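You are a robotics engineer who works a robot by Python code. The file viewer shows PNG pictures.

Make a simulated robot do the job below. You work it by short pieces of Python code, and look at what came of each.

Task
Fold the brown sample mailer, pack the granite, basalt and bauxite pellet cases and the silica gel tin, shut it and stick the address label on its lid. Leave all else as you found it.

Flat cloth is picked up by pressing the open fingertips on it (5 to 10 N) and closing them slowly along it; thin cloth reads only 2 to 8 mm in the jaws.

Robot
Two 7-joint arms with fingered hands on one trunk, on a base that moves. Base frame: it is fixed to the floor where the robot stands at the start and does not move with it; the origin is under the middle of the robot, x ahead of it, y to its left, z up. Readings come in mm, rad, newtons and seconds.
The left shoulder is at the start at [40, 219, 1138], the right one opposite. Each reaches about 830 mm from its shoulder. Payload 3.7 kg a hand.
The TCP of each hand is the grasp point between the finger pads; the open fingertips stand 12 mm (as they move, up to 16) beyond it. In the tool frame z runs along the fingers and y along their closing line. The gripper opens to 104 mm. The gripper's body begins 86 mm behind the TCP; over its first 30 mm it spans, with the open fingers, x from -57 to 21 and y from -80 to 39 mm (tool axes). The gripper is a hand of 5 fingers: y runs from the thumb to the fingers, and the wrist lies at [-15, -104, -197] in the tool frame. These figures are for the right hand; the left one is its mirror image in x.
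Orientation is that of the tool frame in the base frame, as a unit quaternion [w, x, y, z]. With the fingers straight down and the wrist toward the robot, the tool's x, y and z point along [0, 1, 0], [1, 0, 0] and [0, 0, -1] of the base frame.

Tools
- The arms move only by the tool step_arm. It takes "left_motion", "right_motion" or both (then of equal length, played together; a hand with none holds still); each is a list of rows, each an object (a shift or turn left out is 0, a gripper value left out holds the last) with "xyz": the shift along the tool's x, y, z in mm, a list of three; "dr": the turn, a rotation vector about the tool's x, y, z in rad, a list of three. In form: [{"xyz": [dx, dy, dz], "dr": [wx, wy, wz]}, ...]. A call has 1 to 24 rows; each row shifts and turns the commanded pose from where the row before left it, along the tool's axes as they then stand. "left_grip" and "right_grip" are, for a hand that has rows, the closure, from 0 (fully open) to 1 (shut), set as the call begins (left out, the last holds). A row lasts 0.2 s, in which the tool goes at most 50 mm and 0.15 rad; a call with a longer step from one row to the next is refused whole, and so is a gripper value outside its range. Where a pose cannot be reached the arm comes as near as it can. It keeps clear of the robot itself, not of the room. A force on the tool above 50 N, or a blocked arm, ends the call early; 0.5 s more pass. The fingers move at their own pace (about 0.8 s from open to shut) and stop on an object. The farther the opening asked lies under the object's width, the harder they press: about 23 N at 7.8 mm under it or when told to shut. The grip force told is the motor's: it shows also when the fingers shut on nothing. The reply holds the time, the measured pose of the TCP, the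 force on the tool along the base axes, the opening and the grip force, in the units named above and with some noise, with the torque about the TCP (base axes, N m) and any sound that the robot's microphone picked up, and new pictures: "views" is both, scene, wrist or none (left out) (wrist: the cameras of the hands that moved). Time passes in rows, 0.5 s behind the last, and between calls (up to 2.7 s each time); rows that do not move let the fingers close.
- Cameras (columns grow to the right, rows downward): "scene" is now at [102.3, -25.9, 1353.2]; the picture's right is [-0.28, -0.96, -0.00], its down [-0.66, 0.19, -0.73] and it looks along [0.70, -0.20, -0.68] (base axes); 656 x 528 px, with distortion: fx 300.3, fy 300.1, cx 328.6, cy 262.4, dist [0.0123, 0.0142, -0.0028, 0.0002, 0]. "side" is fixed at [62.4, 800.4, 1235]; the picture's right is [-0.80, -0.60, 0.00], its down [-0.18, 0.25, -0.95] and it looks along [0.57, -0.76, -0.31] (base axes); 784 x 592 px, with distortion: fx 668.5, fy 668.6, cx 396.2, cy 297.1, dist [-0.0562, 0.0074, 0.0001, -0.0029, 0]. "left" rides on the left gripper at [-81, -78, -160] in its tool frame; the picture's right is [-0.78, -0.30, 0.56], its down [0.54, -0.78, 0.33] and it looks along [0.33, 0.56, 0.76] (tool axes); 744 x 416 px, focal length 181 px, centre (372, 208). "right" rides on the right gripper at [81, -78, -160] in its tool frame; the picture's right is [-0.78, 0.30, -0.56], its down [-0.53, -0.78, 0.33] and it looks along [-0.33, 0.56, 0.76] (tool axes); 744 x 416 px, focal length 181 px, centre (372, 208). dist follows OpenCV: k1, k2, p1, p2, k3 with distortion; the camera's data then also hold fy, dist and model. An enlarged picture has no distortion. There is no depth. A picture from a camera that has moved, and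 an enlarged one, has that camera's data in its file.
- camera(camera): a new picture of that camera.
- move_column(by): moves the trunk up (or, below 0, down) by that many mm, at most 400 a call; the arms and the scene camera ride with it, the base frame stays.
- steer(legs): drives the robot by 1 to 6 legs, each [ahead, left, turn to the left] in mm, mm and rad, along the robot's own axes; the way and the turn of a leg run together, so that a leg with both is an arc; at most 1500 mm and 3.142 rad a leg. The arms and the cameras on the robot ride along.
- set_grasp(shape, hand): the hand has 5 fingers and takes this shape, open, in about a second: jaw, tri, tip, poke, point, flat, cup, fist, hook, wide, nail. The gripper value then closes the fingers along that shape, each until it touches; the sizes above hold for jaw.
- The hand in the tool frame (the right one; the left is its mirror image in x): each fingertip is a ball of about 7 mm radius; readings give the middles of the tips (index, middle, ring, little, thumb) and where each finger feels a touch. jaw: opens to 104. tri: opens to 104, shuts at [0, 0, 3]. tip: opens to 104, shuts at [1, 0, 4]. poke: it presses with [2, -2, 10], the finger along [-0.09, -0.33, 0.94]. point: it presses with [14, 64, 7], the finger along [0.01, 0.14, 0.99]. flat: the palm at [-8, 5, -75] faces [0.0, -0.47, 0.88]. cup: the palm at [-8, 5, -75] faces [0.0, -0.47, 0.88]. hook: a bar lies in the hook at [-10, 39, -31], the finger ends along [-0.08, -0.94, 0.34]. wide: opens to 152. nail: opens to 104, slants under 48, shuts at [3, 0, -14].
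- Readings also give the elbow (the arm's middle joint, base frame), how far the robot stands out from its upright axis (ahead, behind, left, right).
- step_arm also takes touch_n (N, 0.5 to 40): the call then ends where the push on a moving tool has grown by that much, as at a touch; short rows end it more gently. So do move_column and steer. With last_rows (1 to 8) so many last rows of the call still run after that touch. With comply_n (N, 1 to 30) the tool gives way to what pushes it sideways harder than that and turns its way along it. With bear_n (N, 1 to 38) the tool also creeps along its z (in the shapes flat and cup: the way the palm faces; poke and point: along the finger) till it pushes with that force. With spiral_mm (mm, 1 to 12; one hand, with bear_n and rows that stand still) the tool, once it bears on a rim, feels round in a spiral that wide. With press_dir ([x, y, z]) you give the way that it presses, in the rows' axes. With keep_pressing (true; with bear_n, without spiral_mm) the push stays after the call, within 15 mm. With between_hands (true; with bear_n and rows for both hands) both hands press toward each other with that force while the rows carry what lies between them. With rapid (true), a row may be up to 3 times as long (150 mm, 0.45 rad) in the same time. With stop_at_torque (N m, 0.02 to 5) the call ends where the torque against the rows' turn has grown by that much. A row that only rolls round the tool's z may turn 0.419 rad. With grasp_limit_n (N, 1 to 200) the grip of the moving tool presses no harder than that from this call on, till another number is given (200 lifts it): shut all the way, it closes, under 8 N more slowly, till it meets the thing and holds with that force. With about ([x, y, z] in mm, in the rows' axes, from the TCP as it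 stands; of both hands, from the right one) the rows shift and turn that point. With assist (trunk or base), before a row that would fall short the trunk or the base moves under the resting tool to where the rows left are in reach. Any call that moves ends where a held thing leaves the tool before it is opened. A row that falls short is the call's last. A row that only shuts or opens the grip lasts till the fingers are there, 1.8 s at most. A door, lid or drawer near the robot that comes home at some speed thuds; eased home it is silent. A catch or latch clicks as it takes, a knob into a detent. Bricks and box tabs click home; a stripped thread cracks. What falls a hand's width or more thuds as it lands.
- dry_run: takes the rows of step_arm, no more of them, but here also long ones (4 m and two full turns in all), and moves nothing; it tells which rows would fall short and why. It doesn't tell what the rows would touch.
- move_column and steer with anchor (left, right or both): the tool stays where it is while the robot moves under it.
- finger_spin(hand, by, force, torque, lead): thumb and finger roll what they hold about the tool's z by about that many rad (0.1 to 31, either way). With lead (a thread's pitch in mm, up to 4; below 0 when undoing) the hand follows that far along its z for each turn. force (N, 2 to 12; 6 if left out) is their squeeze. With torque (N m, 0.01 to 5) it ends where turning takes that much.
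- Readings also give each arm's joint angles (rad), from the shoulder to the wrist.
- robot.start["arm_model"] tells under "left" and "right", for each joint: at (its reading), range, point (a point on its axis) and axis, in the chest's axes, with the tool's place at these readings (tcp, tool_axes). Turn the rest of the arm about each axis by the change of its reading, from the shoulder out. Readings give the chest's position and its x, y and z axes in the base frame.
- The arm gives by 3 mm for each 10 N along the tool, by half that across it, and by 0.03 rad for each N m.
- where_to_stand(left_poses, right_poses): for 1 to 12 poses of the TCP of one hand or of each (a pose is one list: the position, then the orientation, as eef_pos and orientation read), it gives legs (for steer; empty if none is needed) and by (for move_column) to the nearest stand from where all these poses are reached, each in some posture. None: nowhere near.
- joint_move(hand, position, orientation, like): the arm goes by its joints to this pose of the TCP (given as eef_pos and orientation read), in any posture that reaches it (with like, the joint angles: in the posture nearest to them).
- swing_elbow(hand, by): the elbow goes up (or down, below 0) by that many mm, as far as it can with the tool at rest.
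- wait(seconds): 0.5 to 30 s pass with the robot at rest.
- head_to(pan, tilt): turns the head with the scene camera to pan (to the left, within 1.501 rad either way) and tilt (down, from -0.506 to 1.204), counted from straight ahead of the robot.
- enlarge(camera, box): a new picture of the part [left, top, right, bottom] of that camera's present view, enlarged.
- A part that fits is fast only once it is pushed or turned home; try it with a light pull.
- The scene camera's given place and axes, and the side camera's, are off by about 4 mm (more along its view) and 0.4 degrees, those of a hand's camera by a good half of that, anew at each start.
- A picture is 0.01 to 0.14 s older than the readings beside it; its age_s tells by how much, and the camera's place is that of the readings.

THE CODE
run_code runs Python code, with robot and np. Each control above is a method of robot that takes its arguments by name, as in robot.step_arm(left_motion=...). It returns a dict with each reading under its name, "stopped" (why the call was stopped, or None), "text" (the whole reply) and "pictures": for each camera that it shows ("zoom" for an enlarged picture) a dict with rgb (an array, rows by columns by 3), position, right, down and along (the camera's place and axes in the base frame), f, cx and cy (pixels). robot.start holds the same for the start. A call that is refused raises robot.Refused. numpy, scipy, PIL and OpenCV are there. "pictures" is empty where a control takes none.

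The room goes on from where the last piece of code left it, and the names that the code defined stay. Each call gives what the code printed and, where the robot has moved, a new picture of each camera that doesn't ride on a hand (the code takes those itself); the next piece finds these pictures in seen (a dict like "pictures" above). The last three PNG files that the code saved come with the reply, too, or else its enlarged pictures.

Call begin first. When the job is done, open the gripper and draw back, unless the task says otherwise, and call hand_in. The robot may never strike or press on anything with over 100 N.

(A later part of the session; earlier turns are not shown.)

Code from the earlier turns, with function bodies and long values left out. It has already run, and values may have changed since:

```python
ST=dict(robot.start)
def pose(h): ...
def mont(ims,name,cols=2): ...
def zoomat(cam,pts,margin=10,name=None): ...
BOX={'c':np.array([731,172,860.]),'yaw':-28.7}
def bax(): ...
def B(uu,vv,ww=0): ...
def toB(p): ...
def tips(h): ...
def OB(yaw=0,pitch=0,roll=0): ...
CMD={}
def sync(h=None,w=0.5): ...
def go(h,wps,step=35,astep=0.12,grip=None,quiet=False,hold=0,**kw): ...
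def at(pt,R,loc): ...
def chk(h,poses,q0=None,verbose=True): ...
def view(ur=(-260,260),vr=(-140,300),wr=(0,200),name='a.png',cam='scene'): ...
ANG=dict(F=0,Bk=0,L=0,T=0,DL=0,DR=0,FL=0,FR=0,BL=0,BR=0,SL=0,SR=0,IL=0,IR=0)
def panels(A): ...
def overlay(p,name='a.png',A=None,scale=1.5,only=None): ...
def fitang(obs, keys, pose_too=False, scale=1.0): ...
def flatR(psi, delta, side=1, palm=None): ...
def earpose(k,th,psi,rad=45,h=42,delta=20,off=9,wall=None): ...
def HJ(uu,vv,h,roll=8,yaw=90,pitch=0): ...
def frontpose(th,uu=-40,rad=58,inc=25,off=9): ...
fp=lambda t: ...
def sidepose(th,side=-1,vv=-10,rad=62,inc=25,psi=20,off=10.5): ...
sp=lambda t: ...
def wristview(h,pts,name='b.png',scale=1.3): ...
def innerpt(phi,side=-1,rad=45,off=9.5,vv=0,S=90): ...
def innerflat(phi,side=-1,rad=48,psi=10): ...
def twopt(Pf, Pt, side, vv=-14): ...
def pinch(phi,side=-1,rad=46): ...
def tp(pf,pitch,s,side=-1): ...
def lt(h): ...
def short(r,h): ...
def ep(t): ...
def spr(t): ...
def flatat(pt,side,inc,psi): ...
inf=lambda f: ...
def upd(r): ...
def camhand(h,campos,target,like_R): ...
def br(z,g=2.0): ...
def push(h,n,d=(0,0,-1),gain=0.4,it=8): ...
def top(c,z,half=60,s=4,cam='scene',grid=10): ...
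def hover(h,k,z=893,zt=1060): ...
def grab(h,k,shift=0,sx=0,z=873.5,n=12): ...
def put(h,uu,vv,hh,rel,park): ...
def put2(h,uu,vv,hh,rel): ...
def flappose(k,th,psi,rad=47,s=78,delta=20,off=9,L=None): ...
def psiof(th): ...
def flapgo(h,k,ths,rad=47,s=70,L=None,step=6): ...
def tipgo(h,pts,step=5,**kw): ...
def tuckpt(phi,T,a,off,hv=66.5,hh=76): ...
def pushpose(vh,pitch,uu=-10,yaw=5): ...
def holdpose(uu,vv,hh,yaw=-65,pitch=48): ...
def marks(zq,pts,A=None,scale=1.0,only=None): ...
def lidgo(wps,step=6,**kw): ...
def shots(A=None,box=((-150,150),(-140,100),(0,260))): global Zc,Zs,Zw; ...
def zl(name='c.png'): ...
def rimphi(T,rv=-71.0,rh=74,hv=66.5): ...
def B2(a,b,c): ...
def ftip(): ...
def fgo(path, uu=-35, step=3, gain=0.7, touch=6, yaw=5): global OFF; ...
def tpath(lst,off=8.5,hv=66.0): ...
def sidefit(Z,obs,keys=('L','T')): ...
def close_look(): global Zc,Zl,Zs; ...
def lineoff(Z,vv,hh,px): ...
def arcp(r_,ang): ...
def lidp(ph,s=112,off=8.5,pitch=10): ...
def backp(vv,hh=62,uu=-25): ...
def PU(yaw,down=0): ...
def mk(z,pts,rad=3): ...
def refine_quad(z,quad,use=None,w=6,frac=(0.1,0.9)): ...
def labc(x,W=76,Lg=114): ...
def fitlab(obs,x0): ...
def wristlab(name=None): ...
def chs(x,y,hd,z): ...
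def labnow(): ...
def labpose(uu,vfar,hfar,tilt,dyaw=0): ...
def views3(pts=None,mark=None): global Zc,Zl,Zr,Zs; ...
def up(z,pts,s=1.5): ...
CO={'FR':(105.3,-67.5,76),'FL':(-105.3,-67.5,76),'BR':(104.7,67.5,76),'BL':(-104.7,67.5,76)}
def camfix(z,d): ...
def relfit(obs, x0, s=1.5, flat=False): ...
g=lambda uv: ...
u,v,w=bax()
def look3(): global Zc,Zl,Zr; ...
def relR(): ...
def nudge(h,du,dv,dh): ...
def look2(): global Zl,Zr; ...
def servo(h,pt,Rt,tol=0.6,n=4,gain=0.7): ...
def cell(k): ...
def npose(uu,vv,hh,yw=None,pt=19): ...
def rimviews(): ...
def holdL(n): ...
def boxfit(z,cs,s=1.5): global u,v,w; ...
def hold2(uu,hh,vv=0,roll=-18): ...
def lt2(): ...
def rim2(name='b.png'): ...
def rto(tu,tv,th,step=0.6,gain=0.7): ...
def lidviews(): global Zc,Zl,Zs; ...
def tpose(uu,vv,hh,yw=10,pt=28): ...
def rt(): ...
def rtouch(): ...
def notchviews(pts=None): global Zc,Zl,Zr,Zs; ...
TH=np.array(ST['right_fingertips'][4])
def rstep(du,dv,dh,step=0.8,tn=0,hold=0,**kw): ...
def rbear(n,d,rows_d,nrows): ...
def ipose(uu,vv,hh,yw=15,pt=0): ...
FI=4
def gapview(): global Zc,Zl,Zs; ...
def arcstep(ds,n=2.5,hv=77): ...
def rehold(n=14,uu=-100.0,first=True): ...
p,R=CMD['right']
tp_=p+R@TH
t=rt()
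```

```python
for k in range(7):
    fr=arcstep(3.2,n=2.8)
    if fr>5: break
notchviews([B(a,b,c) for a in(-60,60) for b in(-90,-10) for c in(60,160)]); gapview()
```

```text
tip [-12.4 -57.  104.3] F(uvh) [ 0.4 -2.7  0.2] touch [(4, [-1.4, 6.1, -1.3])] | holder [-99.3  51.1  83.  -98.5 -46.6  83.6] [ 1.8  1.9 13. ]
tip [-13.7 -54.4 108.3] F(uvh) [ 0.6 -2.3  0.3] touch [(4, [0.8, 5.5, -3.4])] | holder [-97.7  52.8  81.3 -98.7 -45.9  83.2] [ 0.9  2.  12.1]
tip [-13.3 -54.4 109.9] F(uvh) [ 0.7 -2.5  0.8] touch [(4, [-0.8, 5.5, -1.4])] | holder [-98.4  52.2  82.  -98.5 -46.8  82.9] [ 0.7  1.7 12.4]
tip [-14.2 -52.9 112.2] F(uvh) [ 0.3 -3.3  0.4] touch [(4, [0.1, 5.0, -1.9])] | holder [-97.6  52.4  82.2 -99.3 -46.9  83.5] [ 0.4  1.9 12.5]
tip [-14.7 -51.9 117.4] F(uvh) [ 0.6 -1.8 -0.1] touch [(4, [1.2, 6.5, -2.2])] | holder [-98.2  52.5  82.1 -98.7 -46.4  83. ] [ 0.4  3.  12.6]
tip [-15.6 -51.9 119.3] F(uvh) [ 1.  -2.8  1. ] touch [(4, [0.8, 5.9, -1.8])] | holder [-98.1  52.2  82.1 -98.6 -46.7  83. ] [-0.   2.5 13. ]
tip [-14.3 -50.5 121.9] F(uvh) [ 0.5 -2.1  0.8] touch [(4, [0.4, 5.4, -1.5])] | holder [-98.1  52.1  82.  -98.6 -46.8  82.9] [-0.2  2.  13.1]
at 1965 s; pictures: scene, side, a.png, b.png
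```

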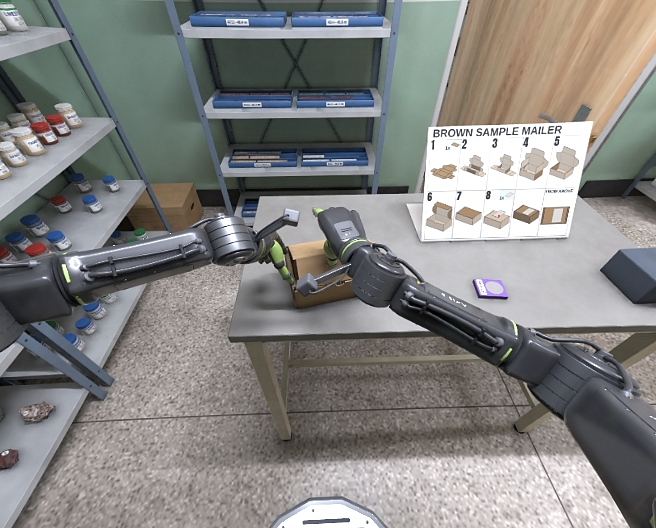

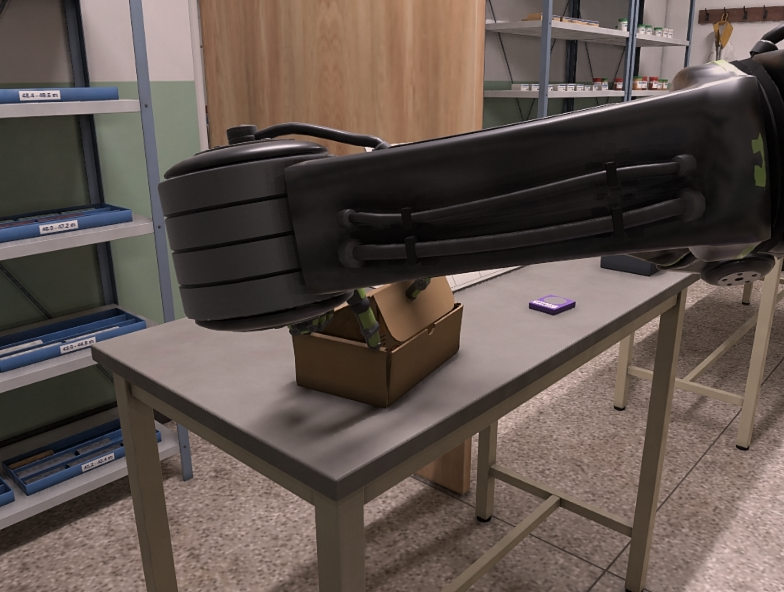

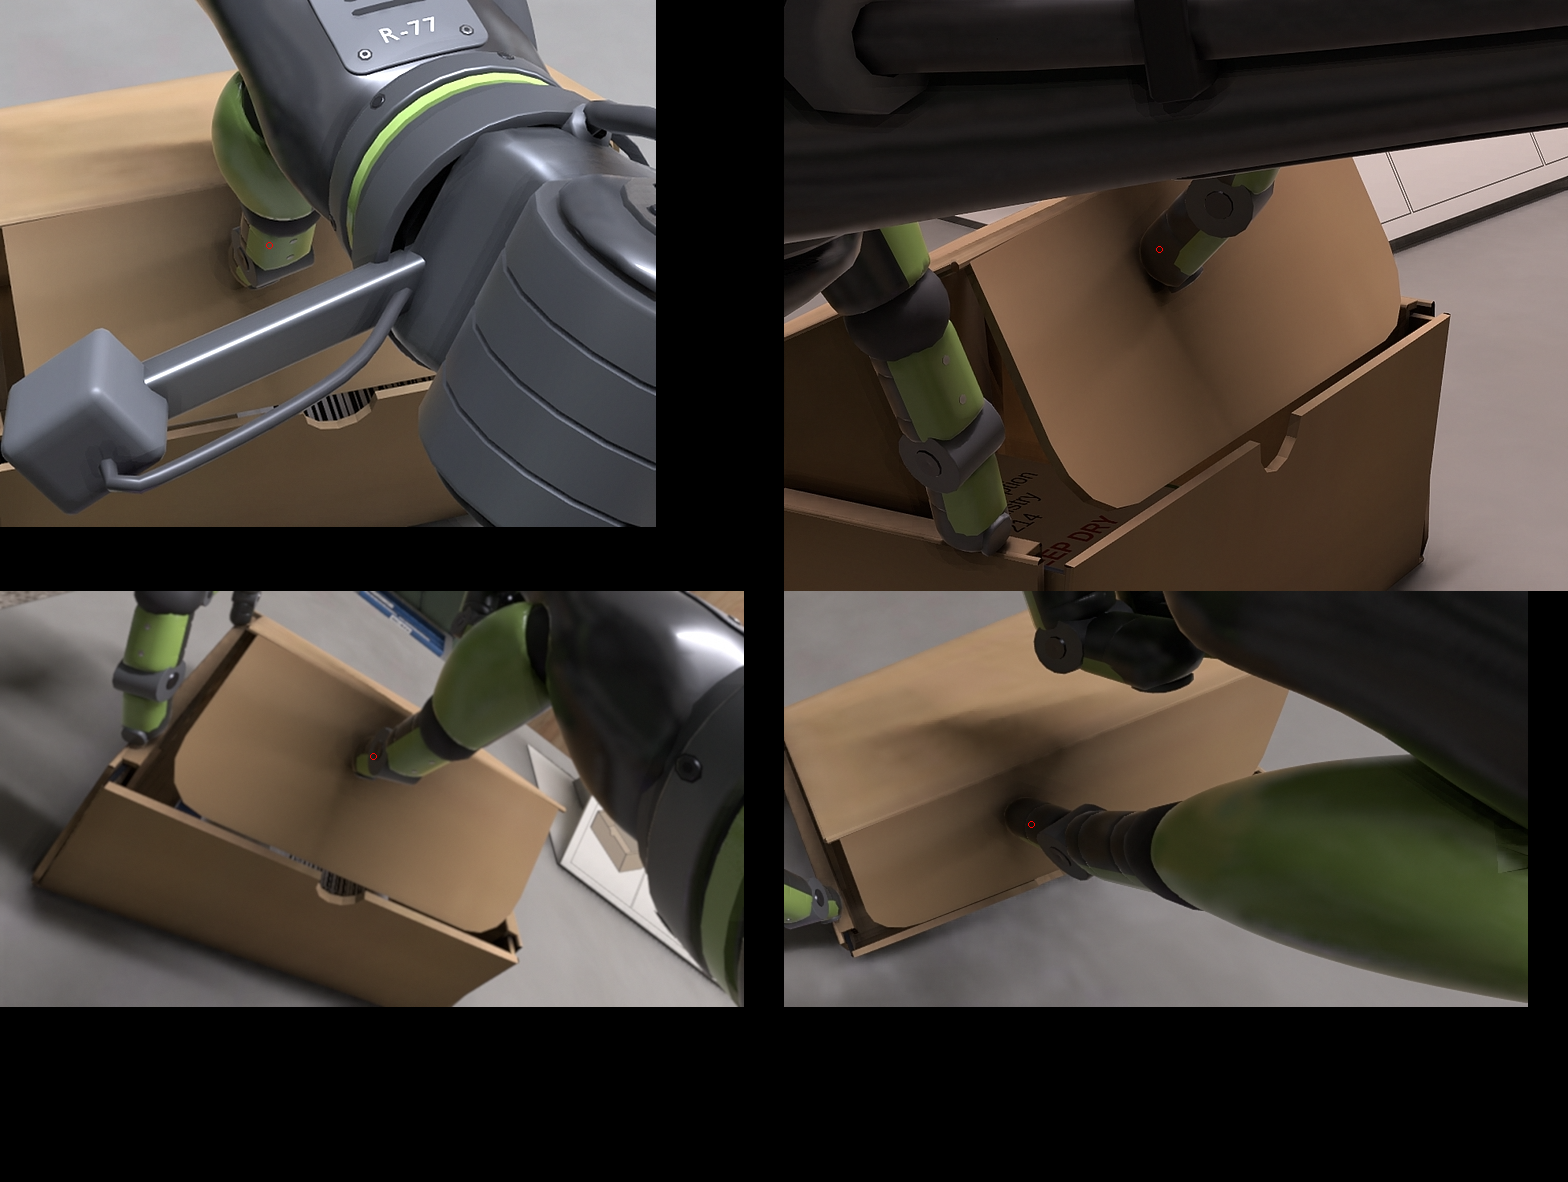

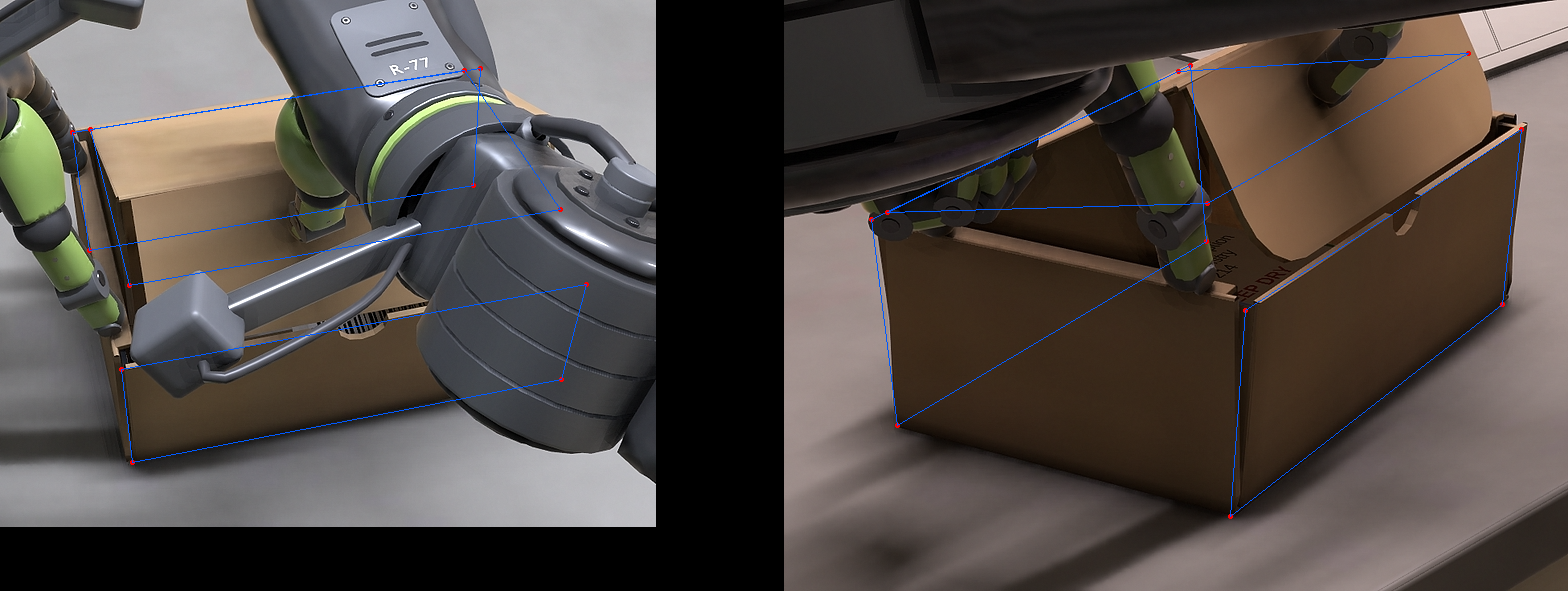

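```python
for k in range(8):
    fr=arcstep(4.0,n=2.8)
    if fr>5: break
notchviews([B(a,b,c) for a in(-100,100) for b in(-90,10) for c in(60,180)]); gapview()
```

```text
tip [-13.2 -48.7 126.7] F(uvh) [ 0.1 -2.6  1. ] touch [(4, [-0.8, 4.9, -2.7])] | holder [-98.3  52.1  81.5 -97.  -46.5  83.1] [-1.9  4.1 13.7]
tip [-14.7 -49.8 130.9] F(uvh) [ 0.4 -1.3  0.7] touch [(4, [0.6, 6.6, -3.9])] | holder [-98.3  52.1  81.5 -97.9 -46.4  82.8] [-2.1  2.5 13.2]
tip [-13.7 -47.1 132.2] F(uvh) [-0.1 -2.6  1.1] touch [(4, [-0.7, 5.4, -2.7])] | holder [-97.9  51.8  81.5 -97.  -45.1  82.6] [-2.   2.6 13.3]
tip [-14.9 -45.2 136.7] F(uvh) [ 0.4 -2.9  1.2] touch [(4, [-0.3, 5.3, -3.6])] | holder [-98.1  51.3  81.7 -97.  -45.3  82.4] [-2.2  3.2 13.2]
tip [-14.6 -43.4 140.4] F(uvh) [ 0.  -2.1  0.5] touch [(4, [1.2, 5.1, -4.0])] | holder [-98.2  51.6  81.3 -97.4 -44.4  83.2] [-0.9  3.1 12.8]
tip [-13.7 -41.  143.9] F(uvh) [-0.  -3.   1.1] touch [(4, [0.9, 4.4, -4.5])] | holder [-98.   50.5  80.8 -95.9 -47.6  83.1] [ 0.1  2.4 13.4]
tip [-15.2 -38.  146.9] F(uvh) [-0.3 -1.6  0.5] touch [(4, [1.2, 5.5, -4.6])] | holder [-98.2  51.1  81.6 -95.9 -47.8  83.1] [-0.8  2.7 13.4]
tip [-15.  -37.3 150. ] F(uvh) [ 0.2 -1.6  0.6] touch [(4, [3.0, 3.6, -6.2])] | holder [-98.3  51.2  81.5 -96.  -47.8  83. ] [-0.5  2.8 13.1]
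at 1990 s; pictures: scene, side, a.png, b.png
```

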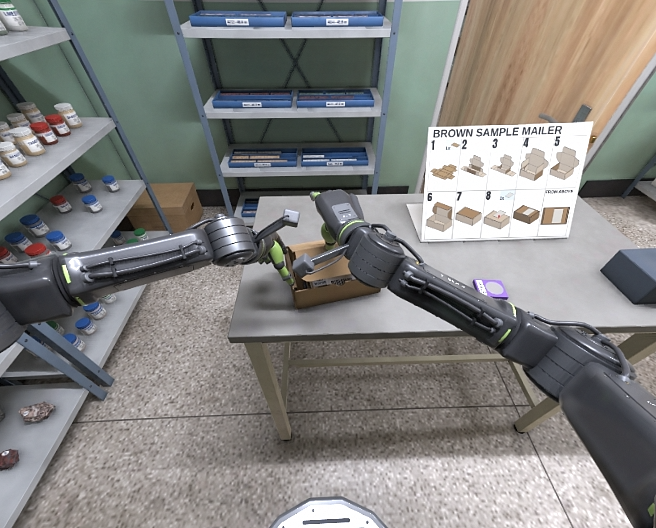

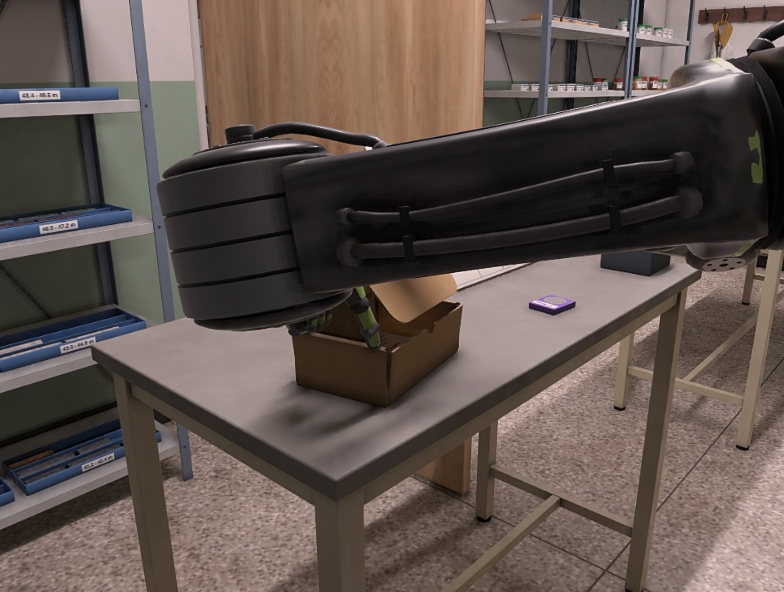

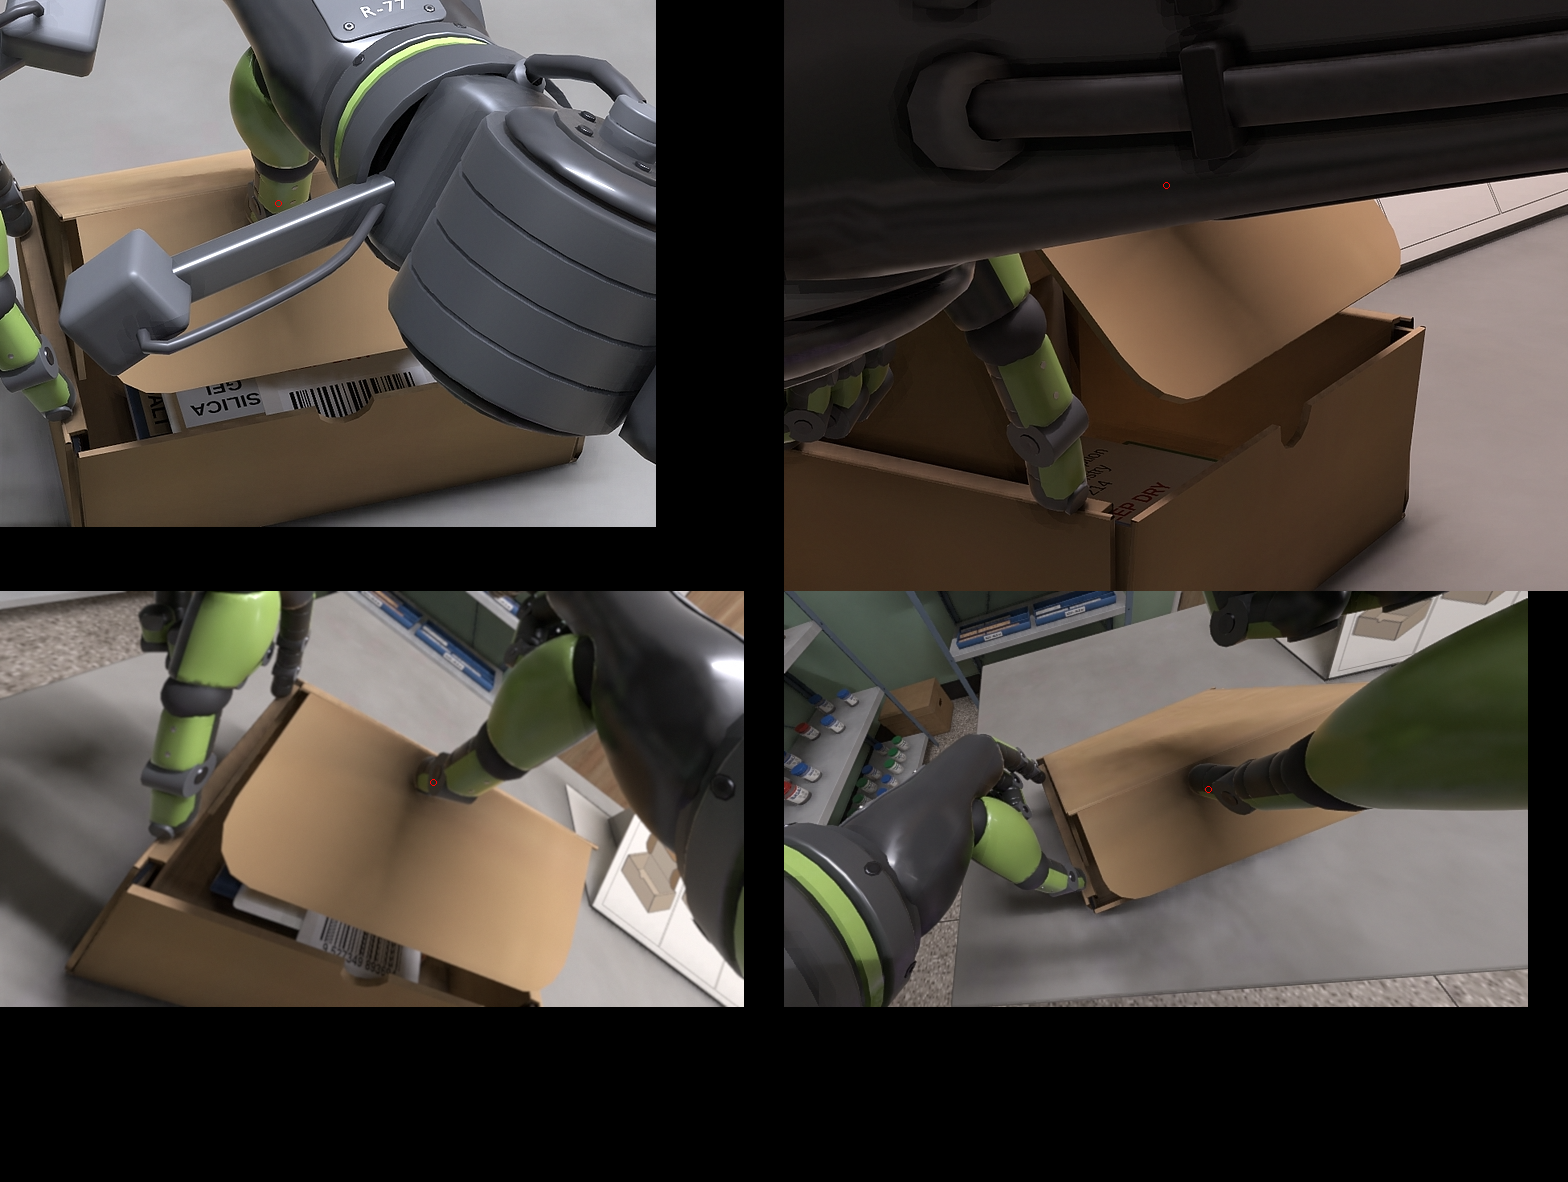

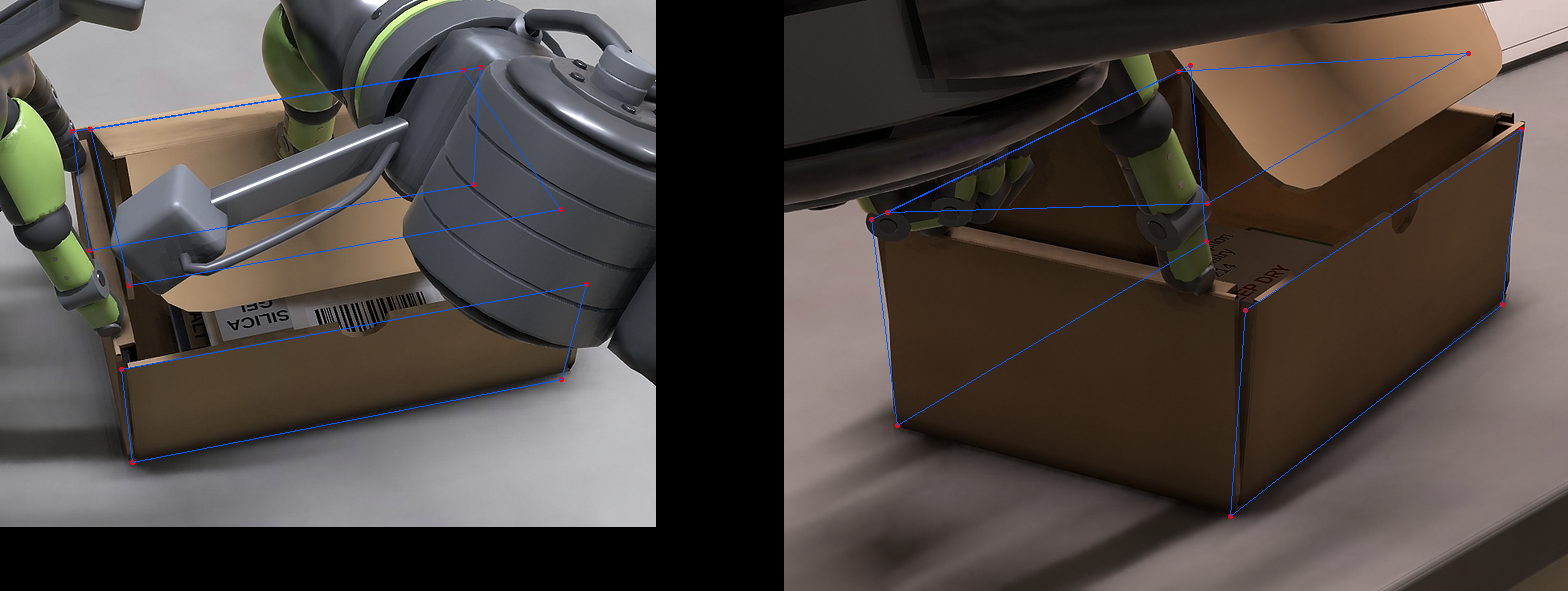

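```python
rstep(0,-8,9,step=1.0)
rstep(0,-15,20,step=3)
p,R=CMD['right']
go('right',(p-50*v+90*u+[0,0,50],R),step=12)
Zs=view((-130,130),(-120,110),(0,200),name=None)
overlay(Zs,'a.png',only=['F','Bk','SL','SR'])
Zc=zoomat('side',[B(a,b,c) for a in(-120,120) for b in(-110,90) for c in(0,170)],2)
overlay(Zc,'b.png',only=['F','Bk','SL','SR'])
```

```text
tip [-14.3 -45.6 156.4] F(uvh) [-0.4 -0.  -0.2] touch None | holder [-98.6  51.7  81.2 -98.6 -47.2  81.4] [ 0.   2.9 12.5]
tip [-14.8 -60.7 177. ] F(uvh) [-0.2  0.2  0.1] touch None | holder [-98.5  51.6  81.3 -98.4 -47.3  81.1] [-0.6  2.7 12. ]
R p=[ 522.3   59.8 1128.6] F=[-0.2  0.   0. ] gap=98.9 gf=0.2 |  left_still pressing with: 13 / left_touch: [[-1.6, 53.7, 10.6], -, -, -, [-0.6, -54.3, 11.3]]
     err [-2.7  1.  -0.6] 0.2
at 2001 s; pictures: scene, side, a.png, b.png
```

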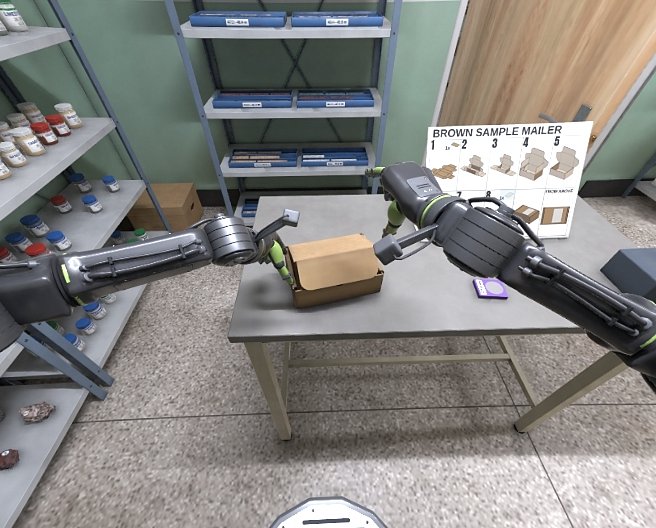

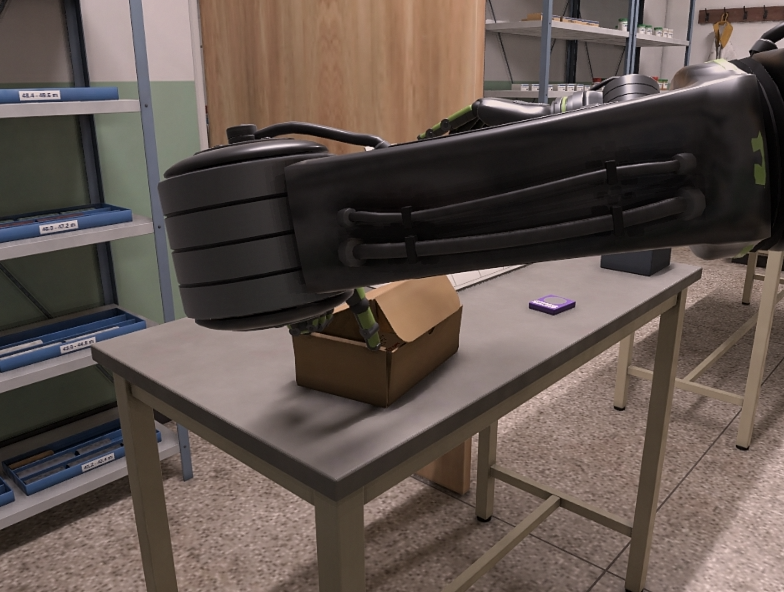

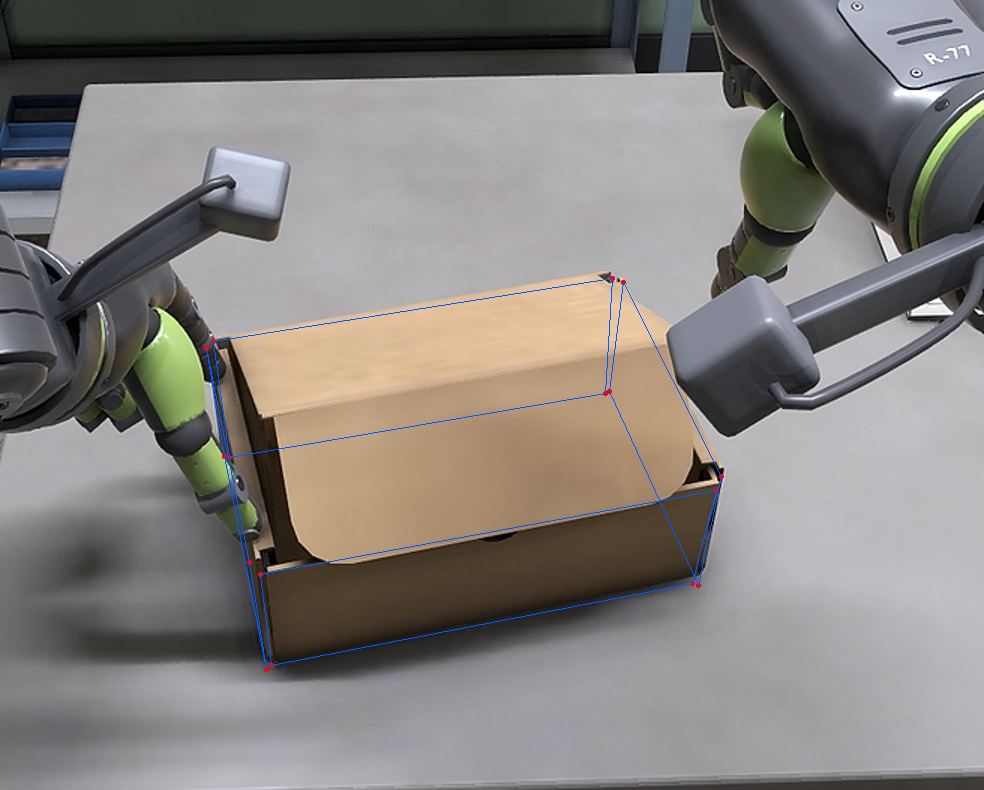

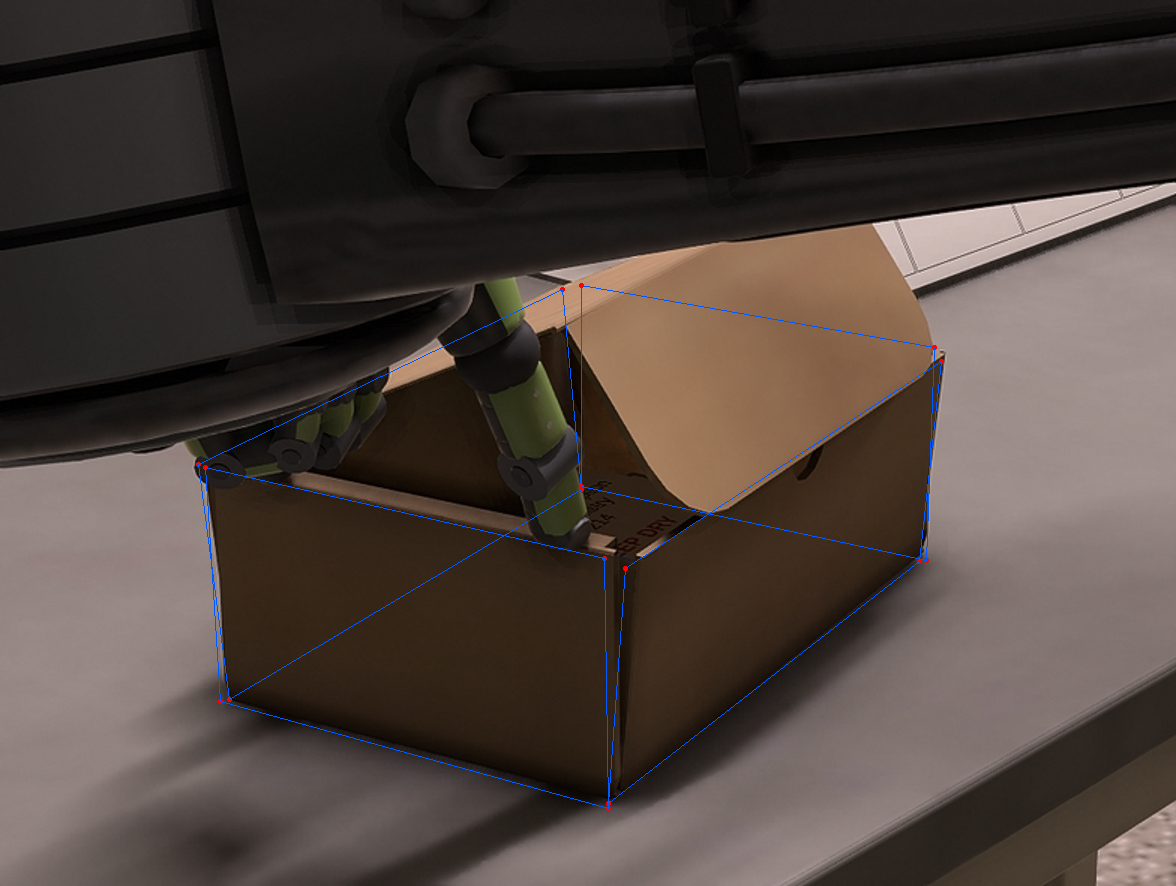

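```python
print(CO)
ANG['L']=70; ANG['T']=70
fitang([(Zs,(260,417),'L',1),(Zs,(352,564),'T',3),(Zs,(664,500),'T',4),(Zs,(294,528),'T',1),(Zs,(268,568),'F',1),(Zs,(718,484),'F',2),(Zs,(272,662),'F',0),(Zs,(699,575),'F',3),(Zs,(230,338),'L',0),(Zs,(598,274),'L',3)],['L','T','F','Bk'],pose_too=True,scale=1.5)
u,v,w=bax()
P=panels(ANG)
print(np.round([toB(t) for t in P['T']],1)); print(np.round([toB(t) for t in P['F']],1));print(np.round([toB(t) for t in P['DR']],1))
overlay(Zs,'a.png',only=['F','L','T','DL','DR']); overlay(Zc,'b.png',only=['F','L','T','DL'])
Zr=zoomat('right',[B(a,b,c) for a in(-110,110) for b in(-90,80) for c in(0,140)],3); overlay(Zr,'c.png',only=['F','L','T','DR','SR'])
```

```text
{'FR': (105.3, -67.5, 76), 'FL': (-105.3, -67.5, 76), 'BR': (104.7, 67.5, 76), 'BL': (-104.7, 67.5, 76)}
{'L': 68.2, 'T': 74.6, 'F': 85.5, 'Bk': 84.8} res [ 2.1 -2.  -1.3  0.8  0.   2.2 -0.5 -1.  -0.7  1.4  0.4 -1.5  3.5 -0.  -2.9  0.5  1.2 -0.6 -1.9  1.3] {'c': array([585.575, 138.182, 860.   ]), 'yaw': np.float64(7.464252767310567)}
[[-88.  -42.5 134.8]
 [-88.  -74.3 100.2]
 [-82.  -83.7  89.8]
 [-68.  -87.8  85.4]
 [ 68.  -87.8  85.4]
 [ 82.  -83.7  89.8]
 [ 88.  -74.3 100.2]
 [ 88.  -42.5 134.8]]
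[[-100.5  -66.5    2. ]
 [-100.5  -72.2   73.8]
 [ 100.5  -72.2   73.8]
 [ 100.5  -66.5    2. ]]
[[ 92.   70.6  77.1]
 [ 92.4  61.1  65.1]
 [ 92.8  42.2  54.5]
 [ 93.2  17.6  48. ]
 [ 93.6  -8.8  44.7]
 [ 93.6 -47.1  64.2]
 [ 92.  -37.2 132.1]]
at 2001 s; pictures: a.png, b.png, c.png
```

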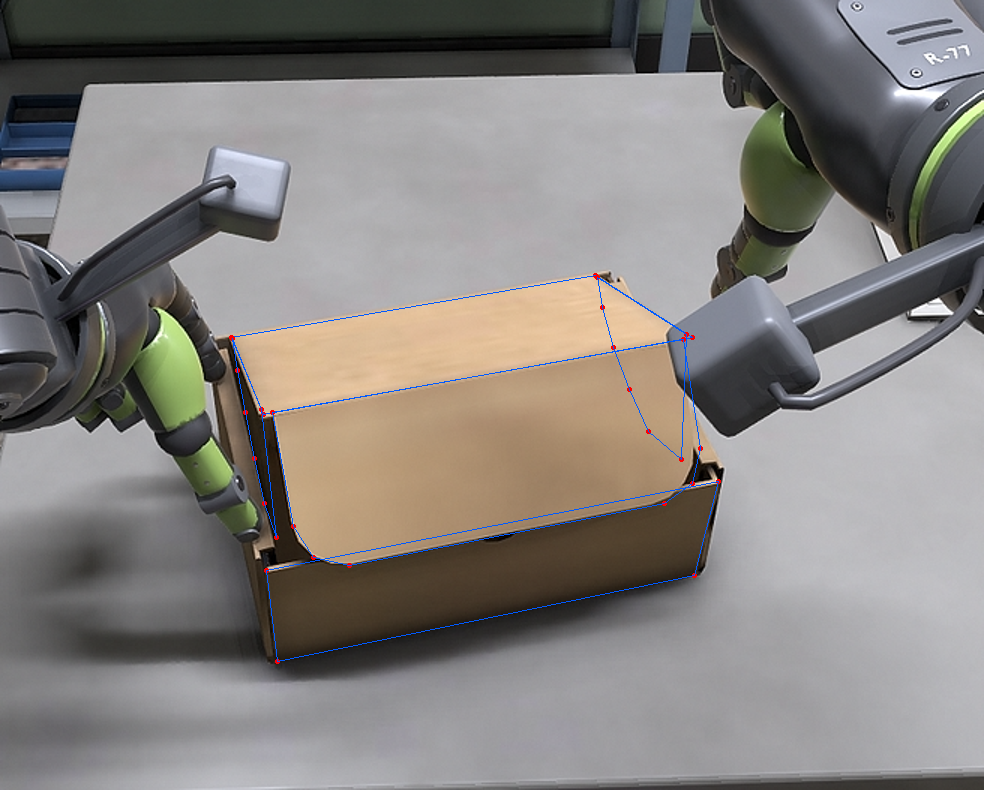

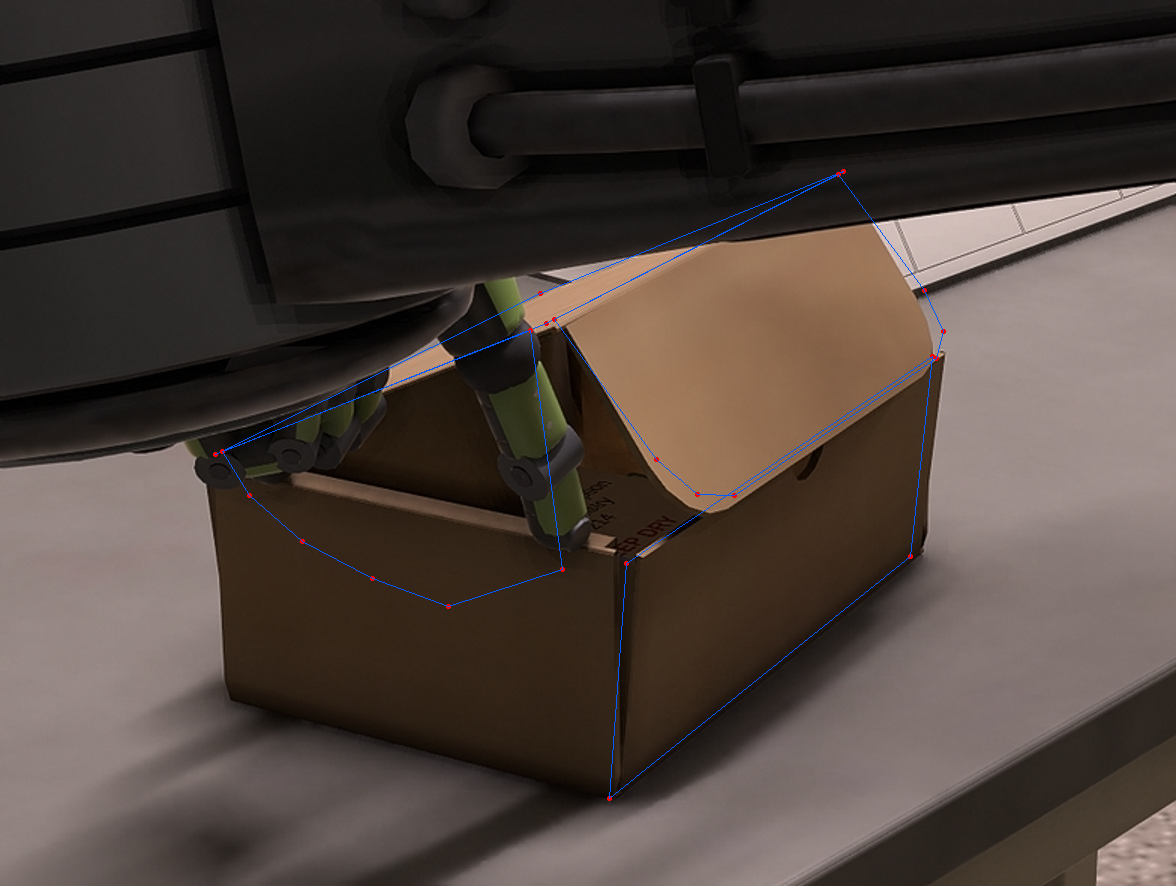

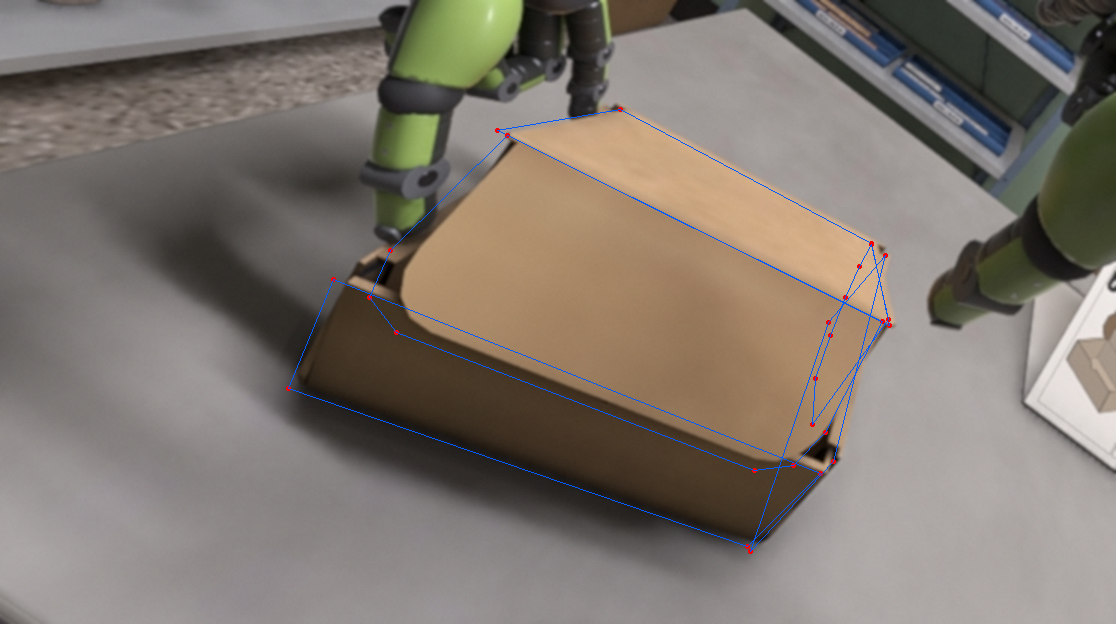

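```python
BOX['c']=np.array([584.0,138.8,860.]); BOX['yaw']=7.0
obs=[(Zs,(260,417),'L',1),(Zs,(352,564),'T',3),(Zs,(664,500),'T',4),(Zs,(294,528),'T',1),(Zs,(268,568),'F',1),(Zs,(718,484),'F',2),(Zs,(272,662),'F',0),(Zs,(699,575),'F',3),(Zs,(230,338),'L',0),(Zs,(598,274),'L',3),
 (Zc,(558,330),'L',1),(Zc,(724,512),'T',3),(Zc,(690,510),'T',2),(Zc,(637,559),'F',1),(Zc,(942,353),'F',2),(Zc,(620,790),'F',0),(Zr,(349,280),'F',1),(Zr,(826,470),'F',2),(Zr,(760,461),'T',4),(Zr,(433,336),'T',3)]
fitang(obs,['L','T','F','Bk'],pose_too=True,scale=1.5)
u,v,w=bax()
P=panels(ANG)
print(np.round([toB(t) for t in P['T']],1)); print(np.round([toB(t) for t in P['F']],1))
Zc2=zoomat('side',[B(a,b,c) for a in(-100,10) for b in(-95,-60) for c in(60,90)],1); overlay(Zc2,'a.png',only=['F','T'])
print(ST['right_joint_angles'] if 'right_joint_angles' in ST else [k for k in ST])
```

```text
{'L': 69.3, 'T': 81.9, 'F': 86.0, 'Bk': 84.3} res [  7.1  -0.2   1.7  -0.7  -0.8   0.4   3.6  -1.2   4.1   0.7   3.9  -3.7   8.1   0.1   0.7  -0.9   4.   -0.8   0.1   0.1  -2.   -2.5  -3.7  -0.1  -4.1  -0.4
  -2.7   0.6  -6.    0.5  -1.4   3.1  -4.7   2.3   0.4   1.7  -0.4   1.9 -10.4  -1.6] {'c': array([585.742, 135.672, 860.   ]), 'yaw': np.float64(7.8532770114741846)}
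[[-88.  -42.6 133.4]
 [-88.  -69.2  94.7]
 [-82.  -77.2  83.2]
 [-68.  -80.6  78.2]
 [ 68.  -80.6  78.2]
 [ 82.  -77.2  83.2]
 [ 88.  -69.2  94.7]
 [ 88.  -42.6 133.4]]
[[-100.5  -66.5    2. ]
 [-100.5  -71.5   73.8]
 [ 100.5  -71.5   73.8]
 [ 100.5  -66.5    2. ]]
['stopped', 'text', 'time_s', 'left_eef_pos', 'left_orientation', 'left_wrist_force', 'left_wrist_torque', 'left_finger_gap', 'left_grasp_force', 'left_shape', 'left_fingertips', 'left_joint angles', 'left_elbow', 'right_eef_pos', 'right_orientation', 'right_wrist_force', 'right_wrist_torque', 'right_finger_gap', 'right_grasp_force', 'right_shape', 'right_fingertips', 'right_joint angles', 'right_elbow', 'trunk travel left (down, up)', 'robot x, y, heading', 'stands out', 'chest position', 'chest axes', 'head pan, tilt', 'pictures', 'arm_model', "left joints allow a turn about the tool's z of", "right joints allow a turn about the tool's z of", 'left_mean force', 'right_mean force', 'stopped in row 9 (right hand)', 'stopped in row 6 (right hand)', 'stopped in row 12 (right hand)', 'stopped in row 10 (right hand)', 'stopped in row 7 (right hand)', 'stopped in row 5 (right hand)', 'stopped in row 1 (right hand)', 'left hand out of reach, approached as far as the arm can', 'stopped in row 6 (left hand)', 'right hand out of reach, approached as far as the arm can', 'stopped in row 8 (left hand)', 'stopped in row 3 (left hand)', 'left_touch', 'stopped in row 11 (left hand)', 'stopped in row 14 (right hand)', 'stopped in row 12 (left hand)', 'stopped in row 9 (left hand)', 'stopped in row 14 (left hand)', 'stopped in row 7 (left hand)', 'stopped in row 13 (right hand)', 'stopped in row 13 (left hand)', 'left_still pressing with', 'stopped in row 20 (right hand)', 'stopped in row 15 (right hand)']
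at 2001 s; pictures: a.png
```

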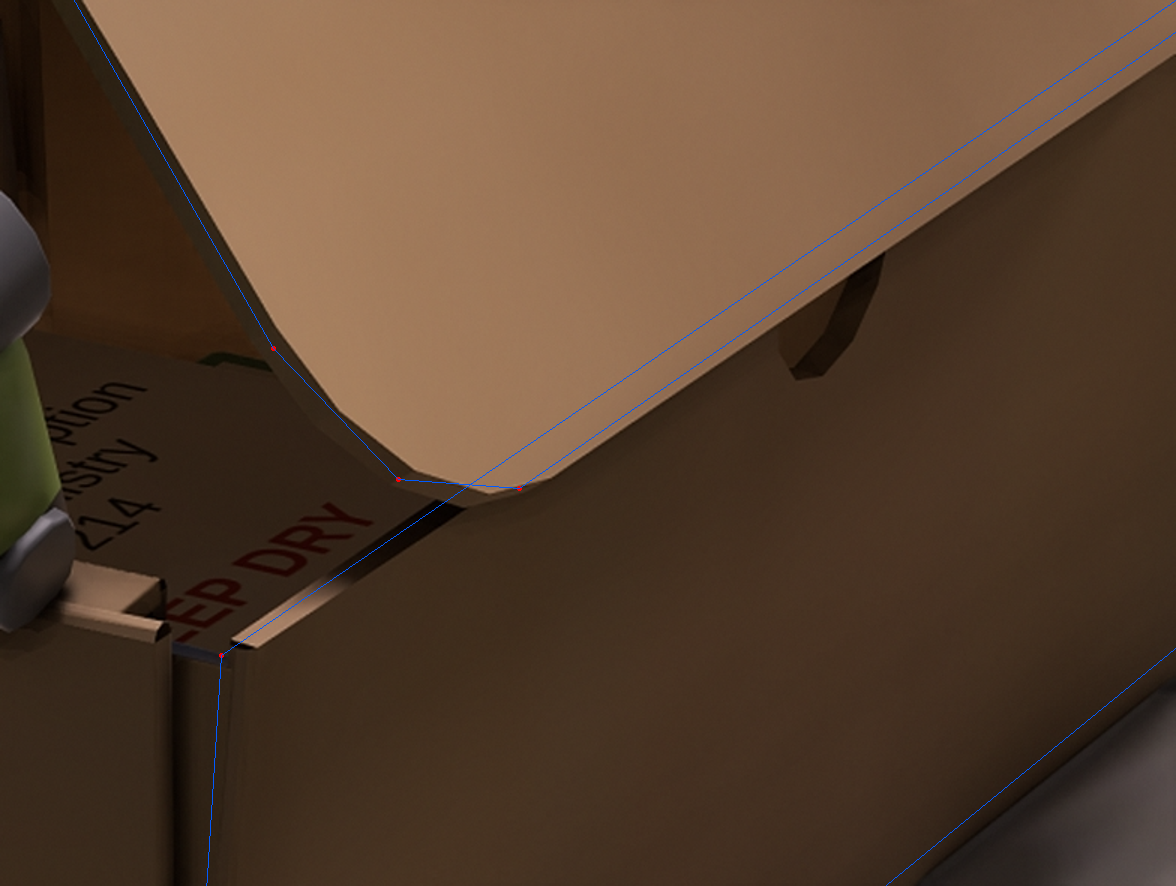

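```python
print(ST['right_joint angles'], ST['chest position'], ST['robot x, y, heading'])
def tk(al,T=65,s=45,off=9):
    # point under the tuck, s from crease, lid open by al
    a=np.radians(al); t=np.radians(al-T)
    c=np.array([73.5-130*np.cos(a),76+130*np.sin(a)]); d=np.array([-np.cos(t),np.sin(t)]); n=np.array([-np.sin(t),-np.cos(t)])
    return c+s*d-off*np.array([np.sin(t),np.cos(t)])
for al in (27,35,45,60,75,90,105,120,135,150): print(al,np.round(tk(al,72),1),np.round(tk(al,55),1))
ps=[tpose(20,-140,120,8,55),tpose(0,-125,62,8,68),tpose(0,-82,62,8,68),tpose(0,-80,100,8,68)]+[tpose(0,*tk(al,60),8,68) for al in (45,60,75,90,105,120,135,150)]
chk('right',ps)
```

```text
[0.96, 0.787, -0.894, 2.182, 0.265, -1.059, 0.963] [-16.2, 218.2, 1219.5] [-16.4, 219.0, -0.091]
27 [-67.8  96.8] [-77.8 105.9]
35 [-63.5 116.3] [-72.2 126.7]
45 [-54.4 139.5] [-61.2 151.2]
60 [-33.6 170.4] [-37.1 183.5]
75 [ -5.6 194.9] [ -5.5 208.5]
90 [ 27.9 211.3] [ 31.5 224.4]
105 [ 64.5 218.5] [ 71.3 230.3]
120 [101.7 216. ] [111.3 225.6]
135 [137.  203.9] [148.7 210.7]
150 [167.9 183.1] [181.  186.6]
[ 482.  103. 1030.] e=0.000 [ 0.45  0.71 -0.9   2.18 -0.54 -0.74  1.25] elbow [ 106. -206. 1001.]
[483. 121. 978.] e=0.000 [ 0.11  0.44 -0.68  1.92 -1.49 -0.41  1.83] elbow [  40. -130.  932.]
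[525. 127. 978.] e=0.000 [ 0.23  0.38 -0.69  1.79 -1.5  -0.37  1.87] elbow [  75. -114.  933.]
[ 527.  128. 1016.] e=0.000 [ 0.25  0.37 -0.65  1.88 -1.15 -0.36  1.52] elbow [  83. -114.  934.]
[ 548.  130. 1064.] e=0.000 [ 0.42  0.42 -0.73  1.91 -0.85 -0.47  1.33] elbow [ 127. -131.  958.]
[ 570.  134. 1096.] e=0.000 [ 0.56  0.43 -0.77  1.88 -0.71 -0.52  1.27] elbow [ 161. -135.  979.]
[ 601.  138. 1121.] e=0.000 [ 0.69  0.4  -0.8   1.79 -0.62 -0.53  1.25] elbow [ 192. -129. 1000.]
[ 636.  143. 1137.] e=0.000 [ 0.79  0.35 -0.81  1.65 -0.59 -0.49  1.25] elbow [ 219. -115. 1017.]
[ 675.  148. 1143.] e=0.000 [ 0.86  0.27 -0.79  1.47 -0.61 -0.4   1.27] elbow [ 241.  -93. 1031.]
[ 714.  153. 1139.] e=0.000 [ 0.91  0.15 -0.72  1.25 -0.73 -0.27  1.32] elbow [ 257.  -60. 1039.]
[ 750.  158. 1125.] e=0.001 [ 0.92 -0.05 -0.44  0.98 -1.03 -0.04  1.34] elbow [ 266.   -0. 1042.]
[ 782.  163. 1102.] e=0.000 [ 1.03 -0.32  0.23  0.61 -1.19  0.31  0.87] elbow [ 280.   68. 1081.]
at 2001 s; pictures: none, as the robot has not moved
```

```python
sync('right')
go('right',[tpose(40,-150,140,8,55),tpose(0,-135,75,8,66),tpose(0,-105,60,8,66)],step=14,astep=0.06)
sync('right'); print(rt())
Zc=zoomat('side',[B(a,b,c) for a in(-100,60) for b in(-150,-60) for c in(30,130)],1)
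Zr=zoomat('right',[B(a,b,c) for a in(-40,40) for b in(-110,-60) for c in(40,100)],1)
Zl=zoomat('left',[B(a,b,c) for a in(-40,40) for b in(-130,-60) for c in(40,100)],1)
Zs=zoomat('scene',[B(a,b,c) for a in(-60,60) for b in(-130,-60) for c in(40,100)],1)
mont([mk(z,[tips('right')[4]]) for z in (Zs,Zc,Zr,Zl)],'a.png')
```

```text
R p=[506.6 127.  973.6] F=[-0.5  0.8  0.8] gap=98.9 gf=0.0 |  left_still pressing with: 13 / left_touch: [[-1.2, 52.1, 9.8], -, -, -, [-1.9, -53.9, 10.5]]
     err [ 2.1  2.3 -1.6] 0.2
[   0.8 -101.9   59. ]
at 2005 s; pictures: scene, side, a.png
```

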